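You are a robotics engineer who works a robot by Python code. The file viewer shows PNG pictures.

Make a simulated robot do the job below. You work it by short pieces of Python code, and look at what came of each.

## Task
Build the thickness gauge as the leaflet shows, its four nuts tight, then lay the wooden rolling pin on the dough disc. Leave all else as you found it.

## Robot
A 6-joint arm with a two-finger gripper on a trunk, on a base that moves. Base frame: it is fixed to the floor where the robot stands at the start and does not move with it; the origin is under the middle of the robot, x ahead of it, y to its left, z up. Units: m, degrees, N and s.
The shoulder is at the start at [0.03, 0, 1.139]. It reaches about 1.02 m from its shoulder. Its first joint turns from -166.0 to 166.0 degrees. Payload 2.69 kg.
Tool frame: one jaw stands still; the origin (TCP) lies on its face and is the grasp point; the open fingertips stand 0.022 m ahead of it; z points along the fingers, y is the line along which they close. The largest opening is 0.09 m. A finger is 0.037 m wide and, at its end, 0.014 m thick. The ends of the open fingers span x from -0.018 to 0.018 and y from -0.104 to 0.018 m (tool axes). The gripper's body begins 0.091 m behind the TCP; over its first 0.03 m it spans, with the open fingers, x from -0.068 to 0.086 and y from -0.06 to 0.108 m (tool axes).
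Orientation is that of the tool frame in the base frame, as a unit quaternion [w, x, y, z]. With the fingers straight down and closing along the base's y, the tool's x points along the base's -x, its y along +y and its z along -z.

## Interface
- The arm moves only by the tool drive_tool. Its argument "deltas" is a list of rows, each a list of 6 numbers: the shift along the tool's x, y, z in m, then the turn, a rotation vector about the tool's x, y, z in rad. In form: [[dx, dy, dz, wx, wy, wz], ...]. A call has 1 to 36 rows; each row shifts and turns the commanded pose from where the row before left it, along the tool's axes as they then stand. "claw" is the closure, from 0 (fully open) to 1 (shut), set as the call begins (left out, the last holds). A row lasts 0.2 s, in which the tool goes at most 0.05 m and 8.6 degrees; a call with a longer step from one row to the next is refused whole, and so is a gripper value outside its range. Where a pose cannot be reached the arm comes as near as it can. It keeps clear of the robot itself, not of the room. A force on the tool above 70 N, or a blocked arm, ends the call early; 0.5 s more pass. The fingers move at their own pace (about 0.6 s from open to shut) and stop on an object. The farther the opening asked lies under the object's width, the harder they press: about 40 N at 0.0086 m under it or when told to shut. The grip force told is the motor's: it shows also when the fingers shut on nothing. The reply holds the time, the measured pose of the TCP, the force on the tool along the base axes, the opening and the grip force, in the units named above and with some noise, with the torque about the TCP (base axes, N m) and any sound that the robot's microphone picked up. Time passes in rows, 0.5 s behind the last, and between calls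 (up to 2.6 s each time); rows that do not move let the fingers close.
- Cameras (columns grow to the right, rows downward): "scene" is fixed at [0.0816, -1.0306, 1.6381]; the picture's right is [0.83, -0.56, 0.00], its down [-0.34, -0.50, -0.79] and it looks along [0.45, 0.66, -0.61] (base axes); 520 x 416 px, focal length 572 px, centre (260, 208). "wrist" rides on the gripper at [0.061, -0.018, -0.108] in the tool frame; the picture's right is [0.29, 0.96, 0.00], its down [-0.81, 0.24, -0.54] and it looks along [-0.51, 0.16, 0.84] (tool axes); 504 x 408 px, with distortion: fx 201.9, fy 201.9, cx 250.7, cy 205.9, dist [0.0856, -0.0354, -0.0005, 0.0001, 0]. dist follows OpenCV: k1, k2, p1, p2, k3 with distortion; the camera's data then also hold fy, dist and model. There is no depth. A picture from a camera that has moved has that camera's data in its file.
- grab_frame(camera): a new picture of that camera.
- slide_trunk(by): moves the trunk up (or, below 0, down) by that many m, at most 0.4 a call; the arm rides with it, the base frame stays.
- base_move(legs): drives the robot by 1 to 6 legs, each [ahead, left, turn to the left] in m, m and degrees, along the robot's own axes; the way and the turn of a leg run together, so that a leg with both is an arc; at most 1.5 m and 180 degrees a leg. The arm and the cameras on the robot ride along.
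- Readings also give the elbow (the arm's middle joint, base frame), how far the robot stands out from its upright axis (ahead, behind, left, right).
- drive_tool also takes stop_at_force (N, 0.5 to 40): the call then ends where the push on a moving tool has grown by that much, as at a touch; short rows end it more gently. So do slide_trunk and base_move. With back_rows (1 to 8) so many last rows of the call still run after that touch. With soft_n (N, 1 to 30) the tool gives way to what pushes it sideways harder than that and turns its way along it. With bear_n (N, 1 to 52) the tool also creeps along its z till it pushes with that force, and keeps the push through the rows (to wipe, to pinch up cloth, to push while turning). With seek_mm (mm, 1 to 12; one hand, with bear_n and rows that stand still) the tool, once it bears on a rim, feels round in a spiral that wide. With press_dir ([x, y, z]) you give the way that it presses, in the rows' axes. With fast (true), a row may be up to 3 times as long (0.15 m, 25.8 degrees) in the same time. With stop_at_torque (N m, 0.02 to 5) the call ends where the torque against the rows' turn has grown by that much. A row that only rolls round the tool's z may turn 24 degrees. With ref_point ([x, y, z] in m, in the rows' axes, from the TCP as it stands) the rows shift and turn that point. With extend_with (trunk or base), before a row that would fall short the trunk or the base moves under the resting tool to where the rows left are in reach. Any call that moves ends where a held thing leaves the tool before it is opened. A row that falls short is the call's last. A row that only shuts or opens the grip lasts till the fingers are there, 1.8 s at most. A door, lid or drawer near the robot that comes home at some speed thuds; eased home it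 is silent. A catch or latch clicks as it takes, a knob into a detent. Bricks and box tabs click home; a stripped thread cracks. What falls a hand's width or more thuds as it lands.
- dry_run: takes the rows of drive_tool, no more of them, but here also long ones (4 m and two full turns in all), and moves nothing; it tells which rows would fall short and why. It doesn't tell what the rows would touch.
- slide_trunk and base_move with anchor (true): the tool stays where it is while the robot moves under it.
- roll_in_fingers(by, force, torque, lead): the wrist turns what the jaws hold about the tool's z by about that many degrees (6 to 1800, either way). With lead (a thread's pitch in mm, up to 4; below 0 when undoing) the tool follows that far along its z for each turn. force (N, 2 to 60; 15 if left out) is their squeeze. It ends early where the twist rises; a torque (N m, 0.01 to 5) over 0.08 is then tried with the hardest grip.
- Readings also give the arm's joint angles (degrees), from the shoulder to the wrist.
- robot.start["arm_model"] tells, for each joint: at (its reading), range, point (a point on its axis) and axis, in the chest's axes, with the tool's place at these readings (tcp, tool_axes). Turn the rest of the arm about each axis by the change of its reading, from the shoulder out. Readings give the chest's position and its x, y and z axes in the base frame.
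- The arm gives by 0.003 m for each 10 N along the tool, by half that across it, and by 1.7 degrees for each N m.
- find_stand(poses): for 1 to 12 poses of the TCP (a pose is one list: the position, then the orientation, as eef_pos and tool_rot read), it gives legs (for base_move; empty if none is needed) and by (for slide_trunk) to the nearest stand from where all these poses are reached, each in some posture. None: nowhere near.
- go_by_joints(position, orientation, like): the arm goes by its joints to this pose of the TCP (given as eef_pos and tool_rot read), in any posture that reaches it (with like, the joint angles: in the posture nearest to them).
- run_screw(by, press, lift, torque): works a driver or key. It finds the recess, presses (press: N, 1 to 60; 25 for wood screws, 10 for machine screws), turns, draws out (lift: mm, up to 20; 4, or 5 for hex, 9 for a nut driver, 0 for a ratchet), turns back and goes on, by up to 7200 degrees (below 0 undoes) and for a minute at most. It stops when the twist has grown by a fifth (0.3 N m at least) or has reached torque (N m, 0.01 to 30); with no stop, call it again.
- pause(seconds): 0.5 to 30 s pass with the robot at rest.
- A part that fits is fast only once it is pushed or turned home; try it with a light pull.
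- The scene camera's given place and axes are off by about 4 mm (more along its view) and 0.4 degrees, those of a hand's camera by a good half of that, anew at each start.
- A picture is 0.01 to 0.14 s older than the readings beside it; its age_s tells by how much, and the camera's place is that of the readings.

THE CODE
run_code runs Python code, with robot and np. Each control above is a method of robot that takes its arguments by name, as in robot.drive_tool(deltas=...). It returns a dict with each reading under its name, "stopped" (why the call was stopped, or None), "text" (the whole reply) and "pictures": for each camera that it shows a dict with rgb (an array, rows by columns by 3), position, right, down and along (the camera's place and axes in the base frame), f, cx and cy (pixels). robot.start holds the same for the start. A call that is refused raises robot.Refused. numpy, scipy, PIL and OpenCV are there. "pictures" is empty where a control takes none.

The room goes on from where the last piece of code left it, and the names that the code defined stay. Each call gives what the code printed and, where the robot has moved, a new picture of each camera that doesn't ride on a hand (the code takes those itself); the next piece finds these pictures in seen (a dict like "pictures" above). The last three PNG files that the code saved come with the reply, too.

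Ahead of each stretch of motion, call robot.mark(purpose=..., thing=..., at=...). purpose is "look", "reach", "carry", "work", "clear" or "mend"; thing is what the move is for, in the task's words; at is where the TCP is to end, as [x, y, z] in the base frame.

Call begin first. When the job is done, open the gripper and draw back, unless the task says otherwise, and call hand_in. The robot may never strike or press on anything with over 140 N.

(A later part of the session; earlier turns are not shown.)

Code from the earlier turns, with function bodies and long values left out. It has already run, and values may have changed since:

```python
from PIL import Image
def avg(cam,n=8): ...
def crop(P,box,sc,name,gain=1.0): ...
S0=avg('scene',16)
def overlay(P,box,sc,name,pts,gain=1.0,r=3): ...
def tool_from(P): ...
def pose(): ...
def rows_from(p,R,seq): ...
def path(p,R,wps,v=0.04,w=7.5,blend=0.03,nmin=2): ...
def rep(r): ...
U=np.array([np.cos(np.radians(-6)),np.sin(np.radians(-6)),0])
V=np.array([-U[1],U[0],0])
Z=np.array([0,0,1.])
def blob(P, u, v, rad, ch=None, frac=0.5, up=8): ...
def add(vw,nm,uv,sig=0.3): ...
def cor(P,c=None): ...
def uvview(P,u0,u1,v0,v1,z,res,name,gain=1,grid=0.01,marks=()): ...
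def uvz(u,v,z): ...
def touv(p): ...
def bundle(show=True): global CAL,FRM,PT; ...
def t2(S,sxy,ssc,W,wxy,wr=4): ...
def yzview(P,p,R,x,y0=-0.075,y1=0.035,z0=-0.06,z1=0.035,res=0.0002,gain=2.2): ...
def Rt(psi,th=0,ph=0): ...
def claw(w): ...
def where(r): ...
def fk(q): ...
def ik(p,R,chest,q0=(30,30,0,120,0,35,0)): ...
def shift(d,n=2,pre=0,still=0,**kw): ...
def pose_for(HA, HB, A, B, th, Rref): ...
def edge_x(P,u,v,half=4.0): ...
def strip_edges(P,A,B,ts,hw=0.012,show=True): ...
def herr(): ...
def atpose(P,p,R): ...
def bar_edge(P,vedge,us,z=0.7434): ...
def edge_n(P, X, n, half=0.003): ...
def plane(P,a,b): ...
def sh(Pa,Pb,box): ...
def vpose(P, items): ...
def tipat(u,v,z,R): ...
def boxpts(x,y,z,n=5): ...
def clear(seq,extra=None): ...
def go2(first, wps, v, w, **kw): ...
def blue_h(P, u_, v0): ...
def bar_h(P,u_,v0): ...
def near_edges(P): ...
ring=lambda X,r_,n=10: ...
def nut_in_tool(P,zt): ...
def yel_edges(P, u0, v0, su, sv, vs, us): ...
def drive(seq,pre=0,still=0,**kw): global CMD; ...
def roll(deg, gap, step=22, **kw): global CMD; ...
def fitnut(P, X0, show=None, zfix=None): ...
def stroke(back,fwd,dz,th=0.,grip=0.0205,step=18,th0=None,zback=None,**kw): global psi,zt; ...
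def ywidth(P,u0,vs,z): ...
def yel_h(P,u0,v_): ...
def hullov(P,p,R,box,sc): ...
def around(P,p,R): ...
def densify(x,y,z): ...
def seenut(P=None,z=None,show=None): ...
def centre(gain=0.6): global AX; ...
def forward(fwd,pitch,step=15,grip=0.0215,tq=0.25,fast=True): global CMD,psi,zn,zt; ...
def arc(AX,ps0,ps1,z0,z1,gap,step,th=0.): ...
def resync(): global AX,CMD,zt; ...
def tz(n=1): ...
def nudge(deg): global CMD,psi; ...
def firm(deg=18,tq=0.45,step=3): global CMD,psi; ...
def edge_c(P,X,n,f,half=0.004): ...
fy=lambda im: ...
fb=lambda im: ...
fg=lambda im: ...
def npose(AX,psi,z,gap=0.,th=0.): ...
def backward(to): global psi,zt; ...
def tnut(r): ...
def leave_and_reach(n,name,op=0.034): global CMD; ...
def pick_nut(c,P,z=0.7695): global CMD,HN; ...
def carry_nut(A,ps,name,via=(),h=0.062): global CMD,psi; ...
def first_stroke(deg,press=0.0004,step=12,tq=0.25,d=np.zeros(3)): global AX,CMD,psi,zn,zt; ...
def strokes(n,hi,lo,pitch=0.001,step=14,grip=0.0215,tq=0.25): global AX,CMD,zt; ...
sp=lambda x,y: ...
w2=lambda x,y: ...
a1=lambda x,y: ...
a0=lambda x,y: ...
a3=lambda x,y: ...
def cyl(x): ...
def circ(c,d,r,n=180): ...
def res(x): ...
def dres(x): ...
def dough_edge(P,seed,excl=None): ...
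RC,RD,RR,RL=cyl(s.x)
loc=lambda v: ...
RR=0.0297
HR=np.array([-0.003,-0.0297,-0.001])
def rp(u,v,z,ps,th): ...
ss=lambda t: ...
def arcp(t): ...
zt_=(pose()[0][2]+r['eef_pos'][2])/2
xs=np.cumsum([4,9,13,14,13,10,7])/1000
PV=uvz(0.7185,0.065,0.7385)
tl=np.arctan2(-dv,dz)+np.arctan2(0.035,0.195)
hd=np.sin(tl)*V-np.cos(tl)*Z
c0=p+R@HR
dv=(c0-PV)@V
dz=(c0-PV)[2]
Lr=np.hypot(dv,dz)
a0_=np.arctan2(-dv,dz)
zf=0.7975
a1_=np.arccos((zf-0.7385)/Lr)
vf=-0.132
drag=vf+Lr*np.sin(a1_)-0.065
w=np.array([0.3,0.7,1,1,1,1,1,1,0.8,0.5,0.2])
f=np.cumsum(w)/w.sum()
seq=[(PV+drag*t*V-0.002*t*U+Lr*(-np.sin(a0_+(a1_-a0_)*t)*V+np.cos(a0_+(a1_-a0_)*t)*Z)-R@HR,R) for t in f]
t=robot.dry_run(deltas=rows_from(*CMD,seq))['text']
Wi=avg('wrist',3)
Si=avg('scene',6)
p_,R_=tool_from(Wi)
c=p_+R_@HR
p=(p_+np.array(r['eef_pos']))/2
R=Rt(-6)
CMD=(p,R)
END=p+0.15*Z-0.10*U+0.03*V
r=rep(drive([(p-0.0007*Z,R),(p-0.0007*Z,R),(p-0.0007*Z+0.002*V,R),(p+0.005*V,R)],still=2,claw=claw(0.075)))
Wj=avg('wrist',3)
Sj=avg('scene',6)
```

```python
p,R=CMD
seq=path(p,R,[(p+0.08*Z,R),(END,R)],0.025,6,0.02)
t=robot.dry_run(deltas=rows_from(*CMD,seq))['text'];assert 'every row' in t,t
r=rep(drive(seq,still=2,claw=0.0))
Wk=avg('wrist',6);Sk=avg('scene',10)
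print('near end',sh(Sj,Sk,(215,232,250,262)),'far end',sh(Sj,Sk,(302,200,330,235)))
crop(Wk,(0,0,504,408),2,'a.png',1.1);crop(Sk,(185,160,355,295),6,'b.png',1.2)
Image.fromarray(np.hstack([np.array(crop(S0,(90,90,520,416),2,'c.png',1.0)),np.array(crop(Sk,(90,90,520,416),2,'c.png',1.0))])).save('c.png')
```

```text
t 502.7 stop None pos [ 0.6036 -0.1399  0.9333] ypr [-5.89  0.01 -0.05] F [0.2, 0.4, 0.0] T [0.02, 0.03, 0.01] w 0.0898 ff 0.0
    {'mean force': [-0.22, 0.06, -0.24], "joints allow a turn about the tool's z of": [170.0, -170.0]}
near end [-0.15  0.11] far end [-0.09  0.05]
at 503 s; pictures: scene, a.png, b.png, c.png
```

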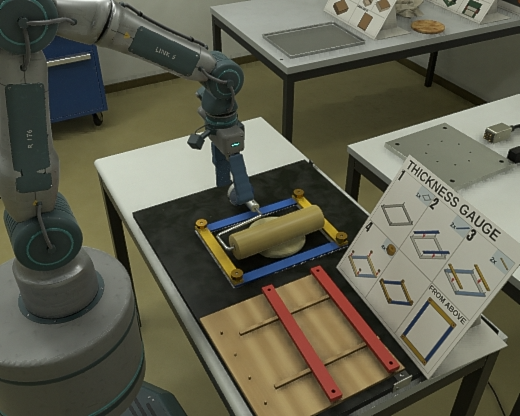

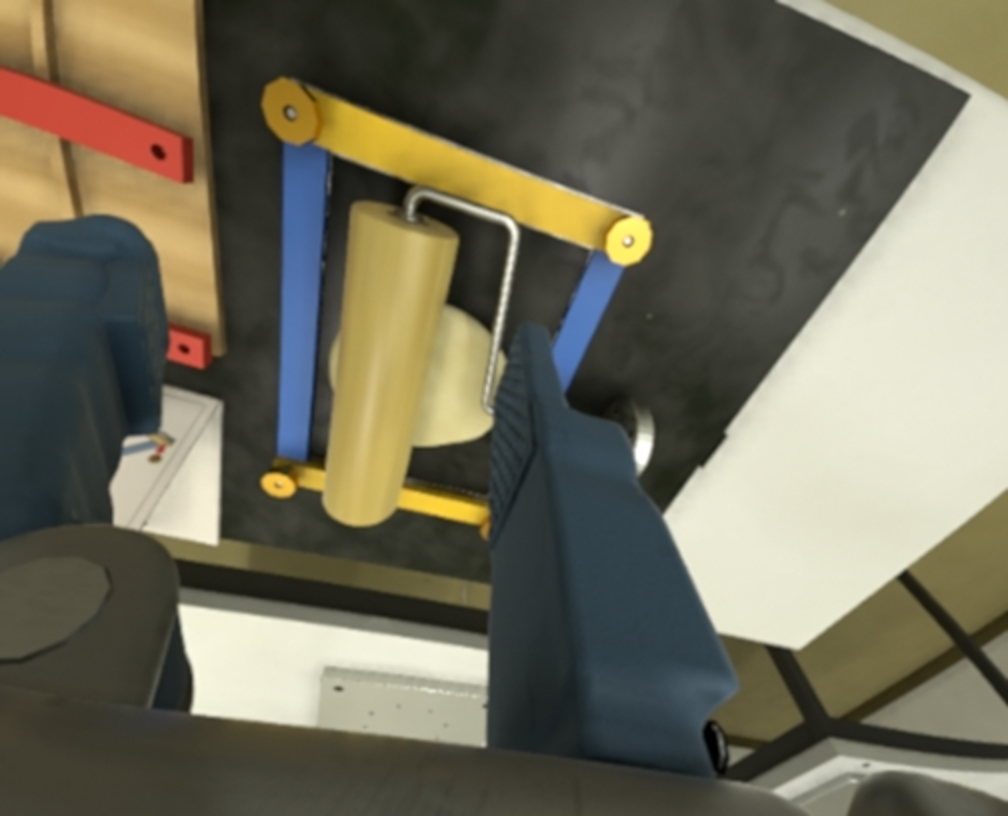

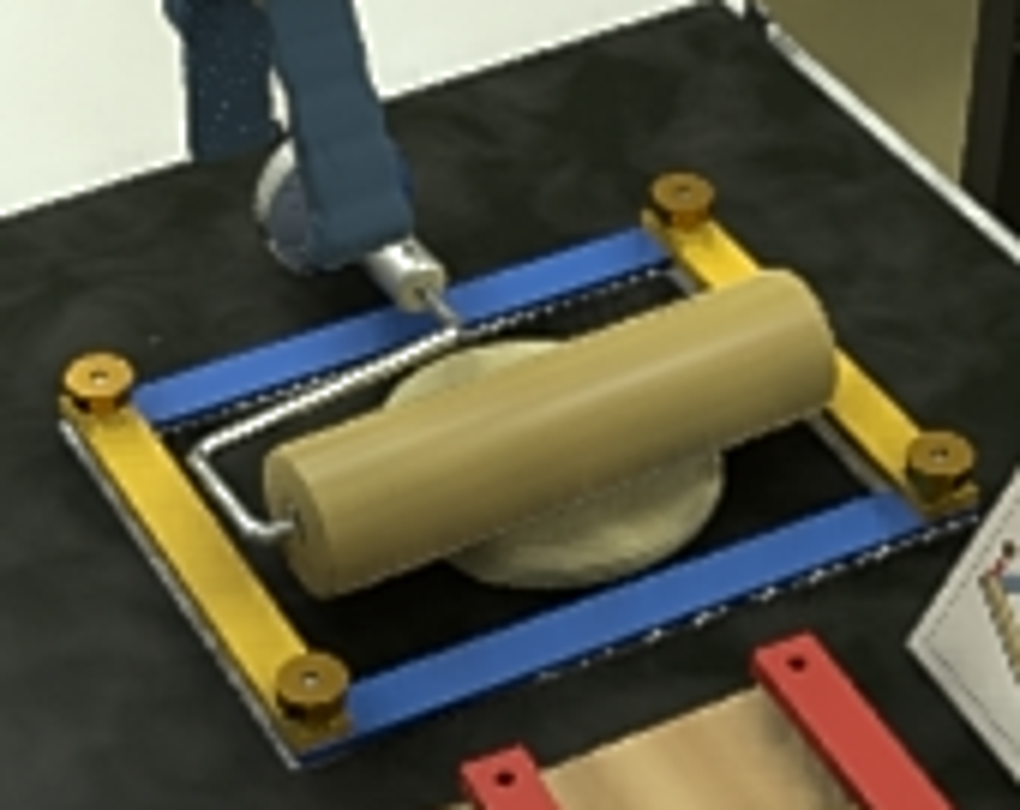

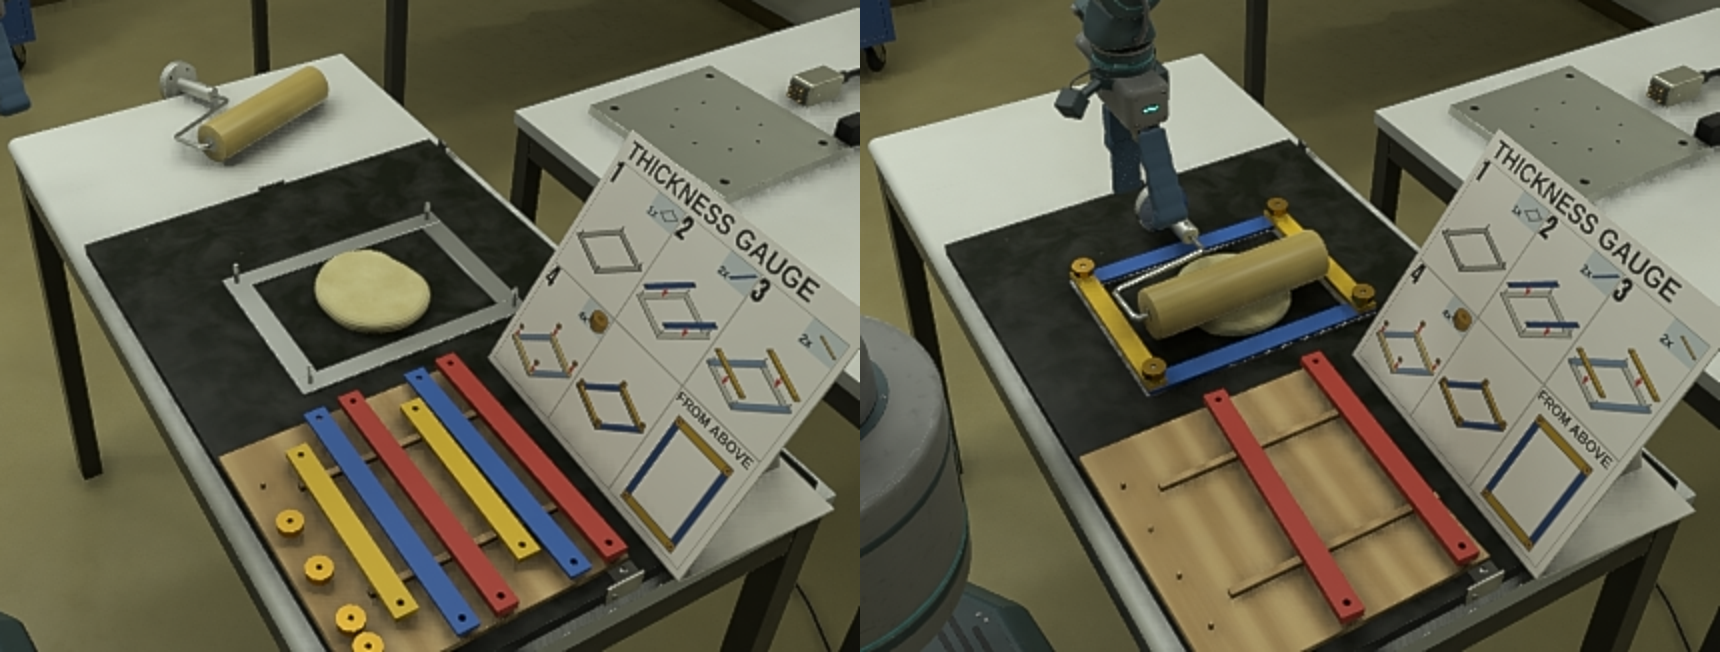

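```python
robot.pause(seconds=4)
Sl=avg('scene',10);Wl=avg('wrist',6)
print('scene',sh(Sk,Sl,(228,228,252,256)),sh(Sk,Sl,(300,203,328,232)),'wrist',sh(Wk,Wl,(168,90,232,135)),sh(Wk,Wl,(125,30,170,80)))
Image.fromarray(np.clip(128+4*(Sl['rgb']-Sk['rgb']),0,255).astype(np.uint8)[160:295,185:355]).resize((1020,810)).save('a.png')
```

```text
scene [0.01 0.  ] [-0.01 -0.01] wrist [-0.19  0.57] [0.39 0.05]
at 507 s; pictures: scene, a.png
```

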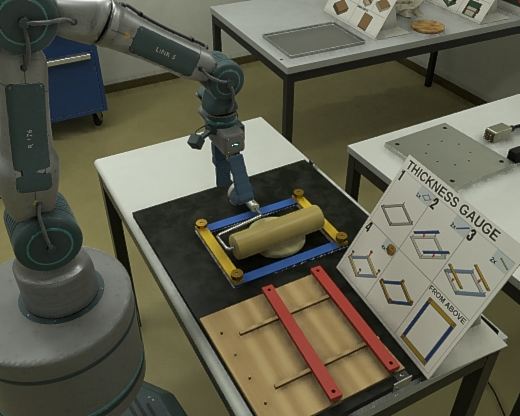

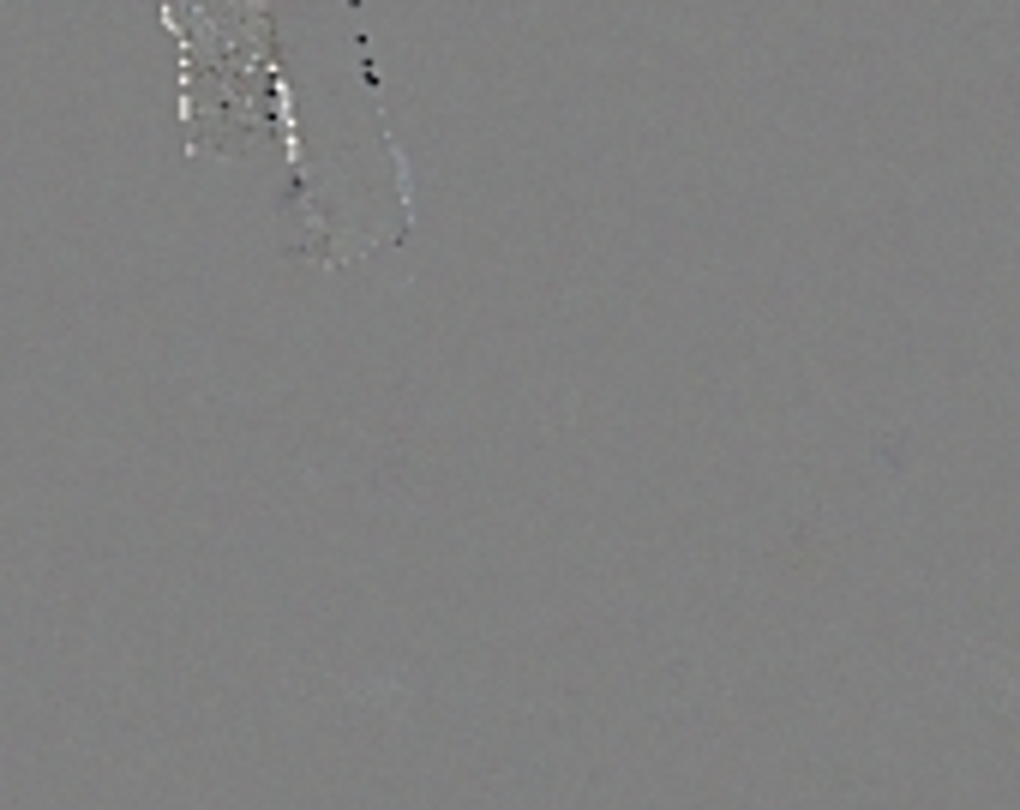

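Request:
hand_in()

```text
Handed in.
```

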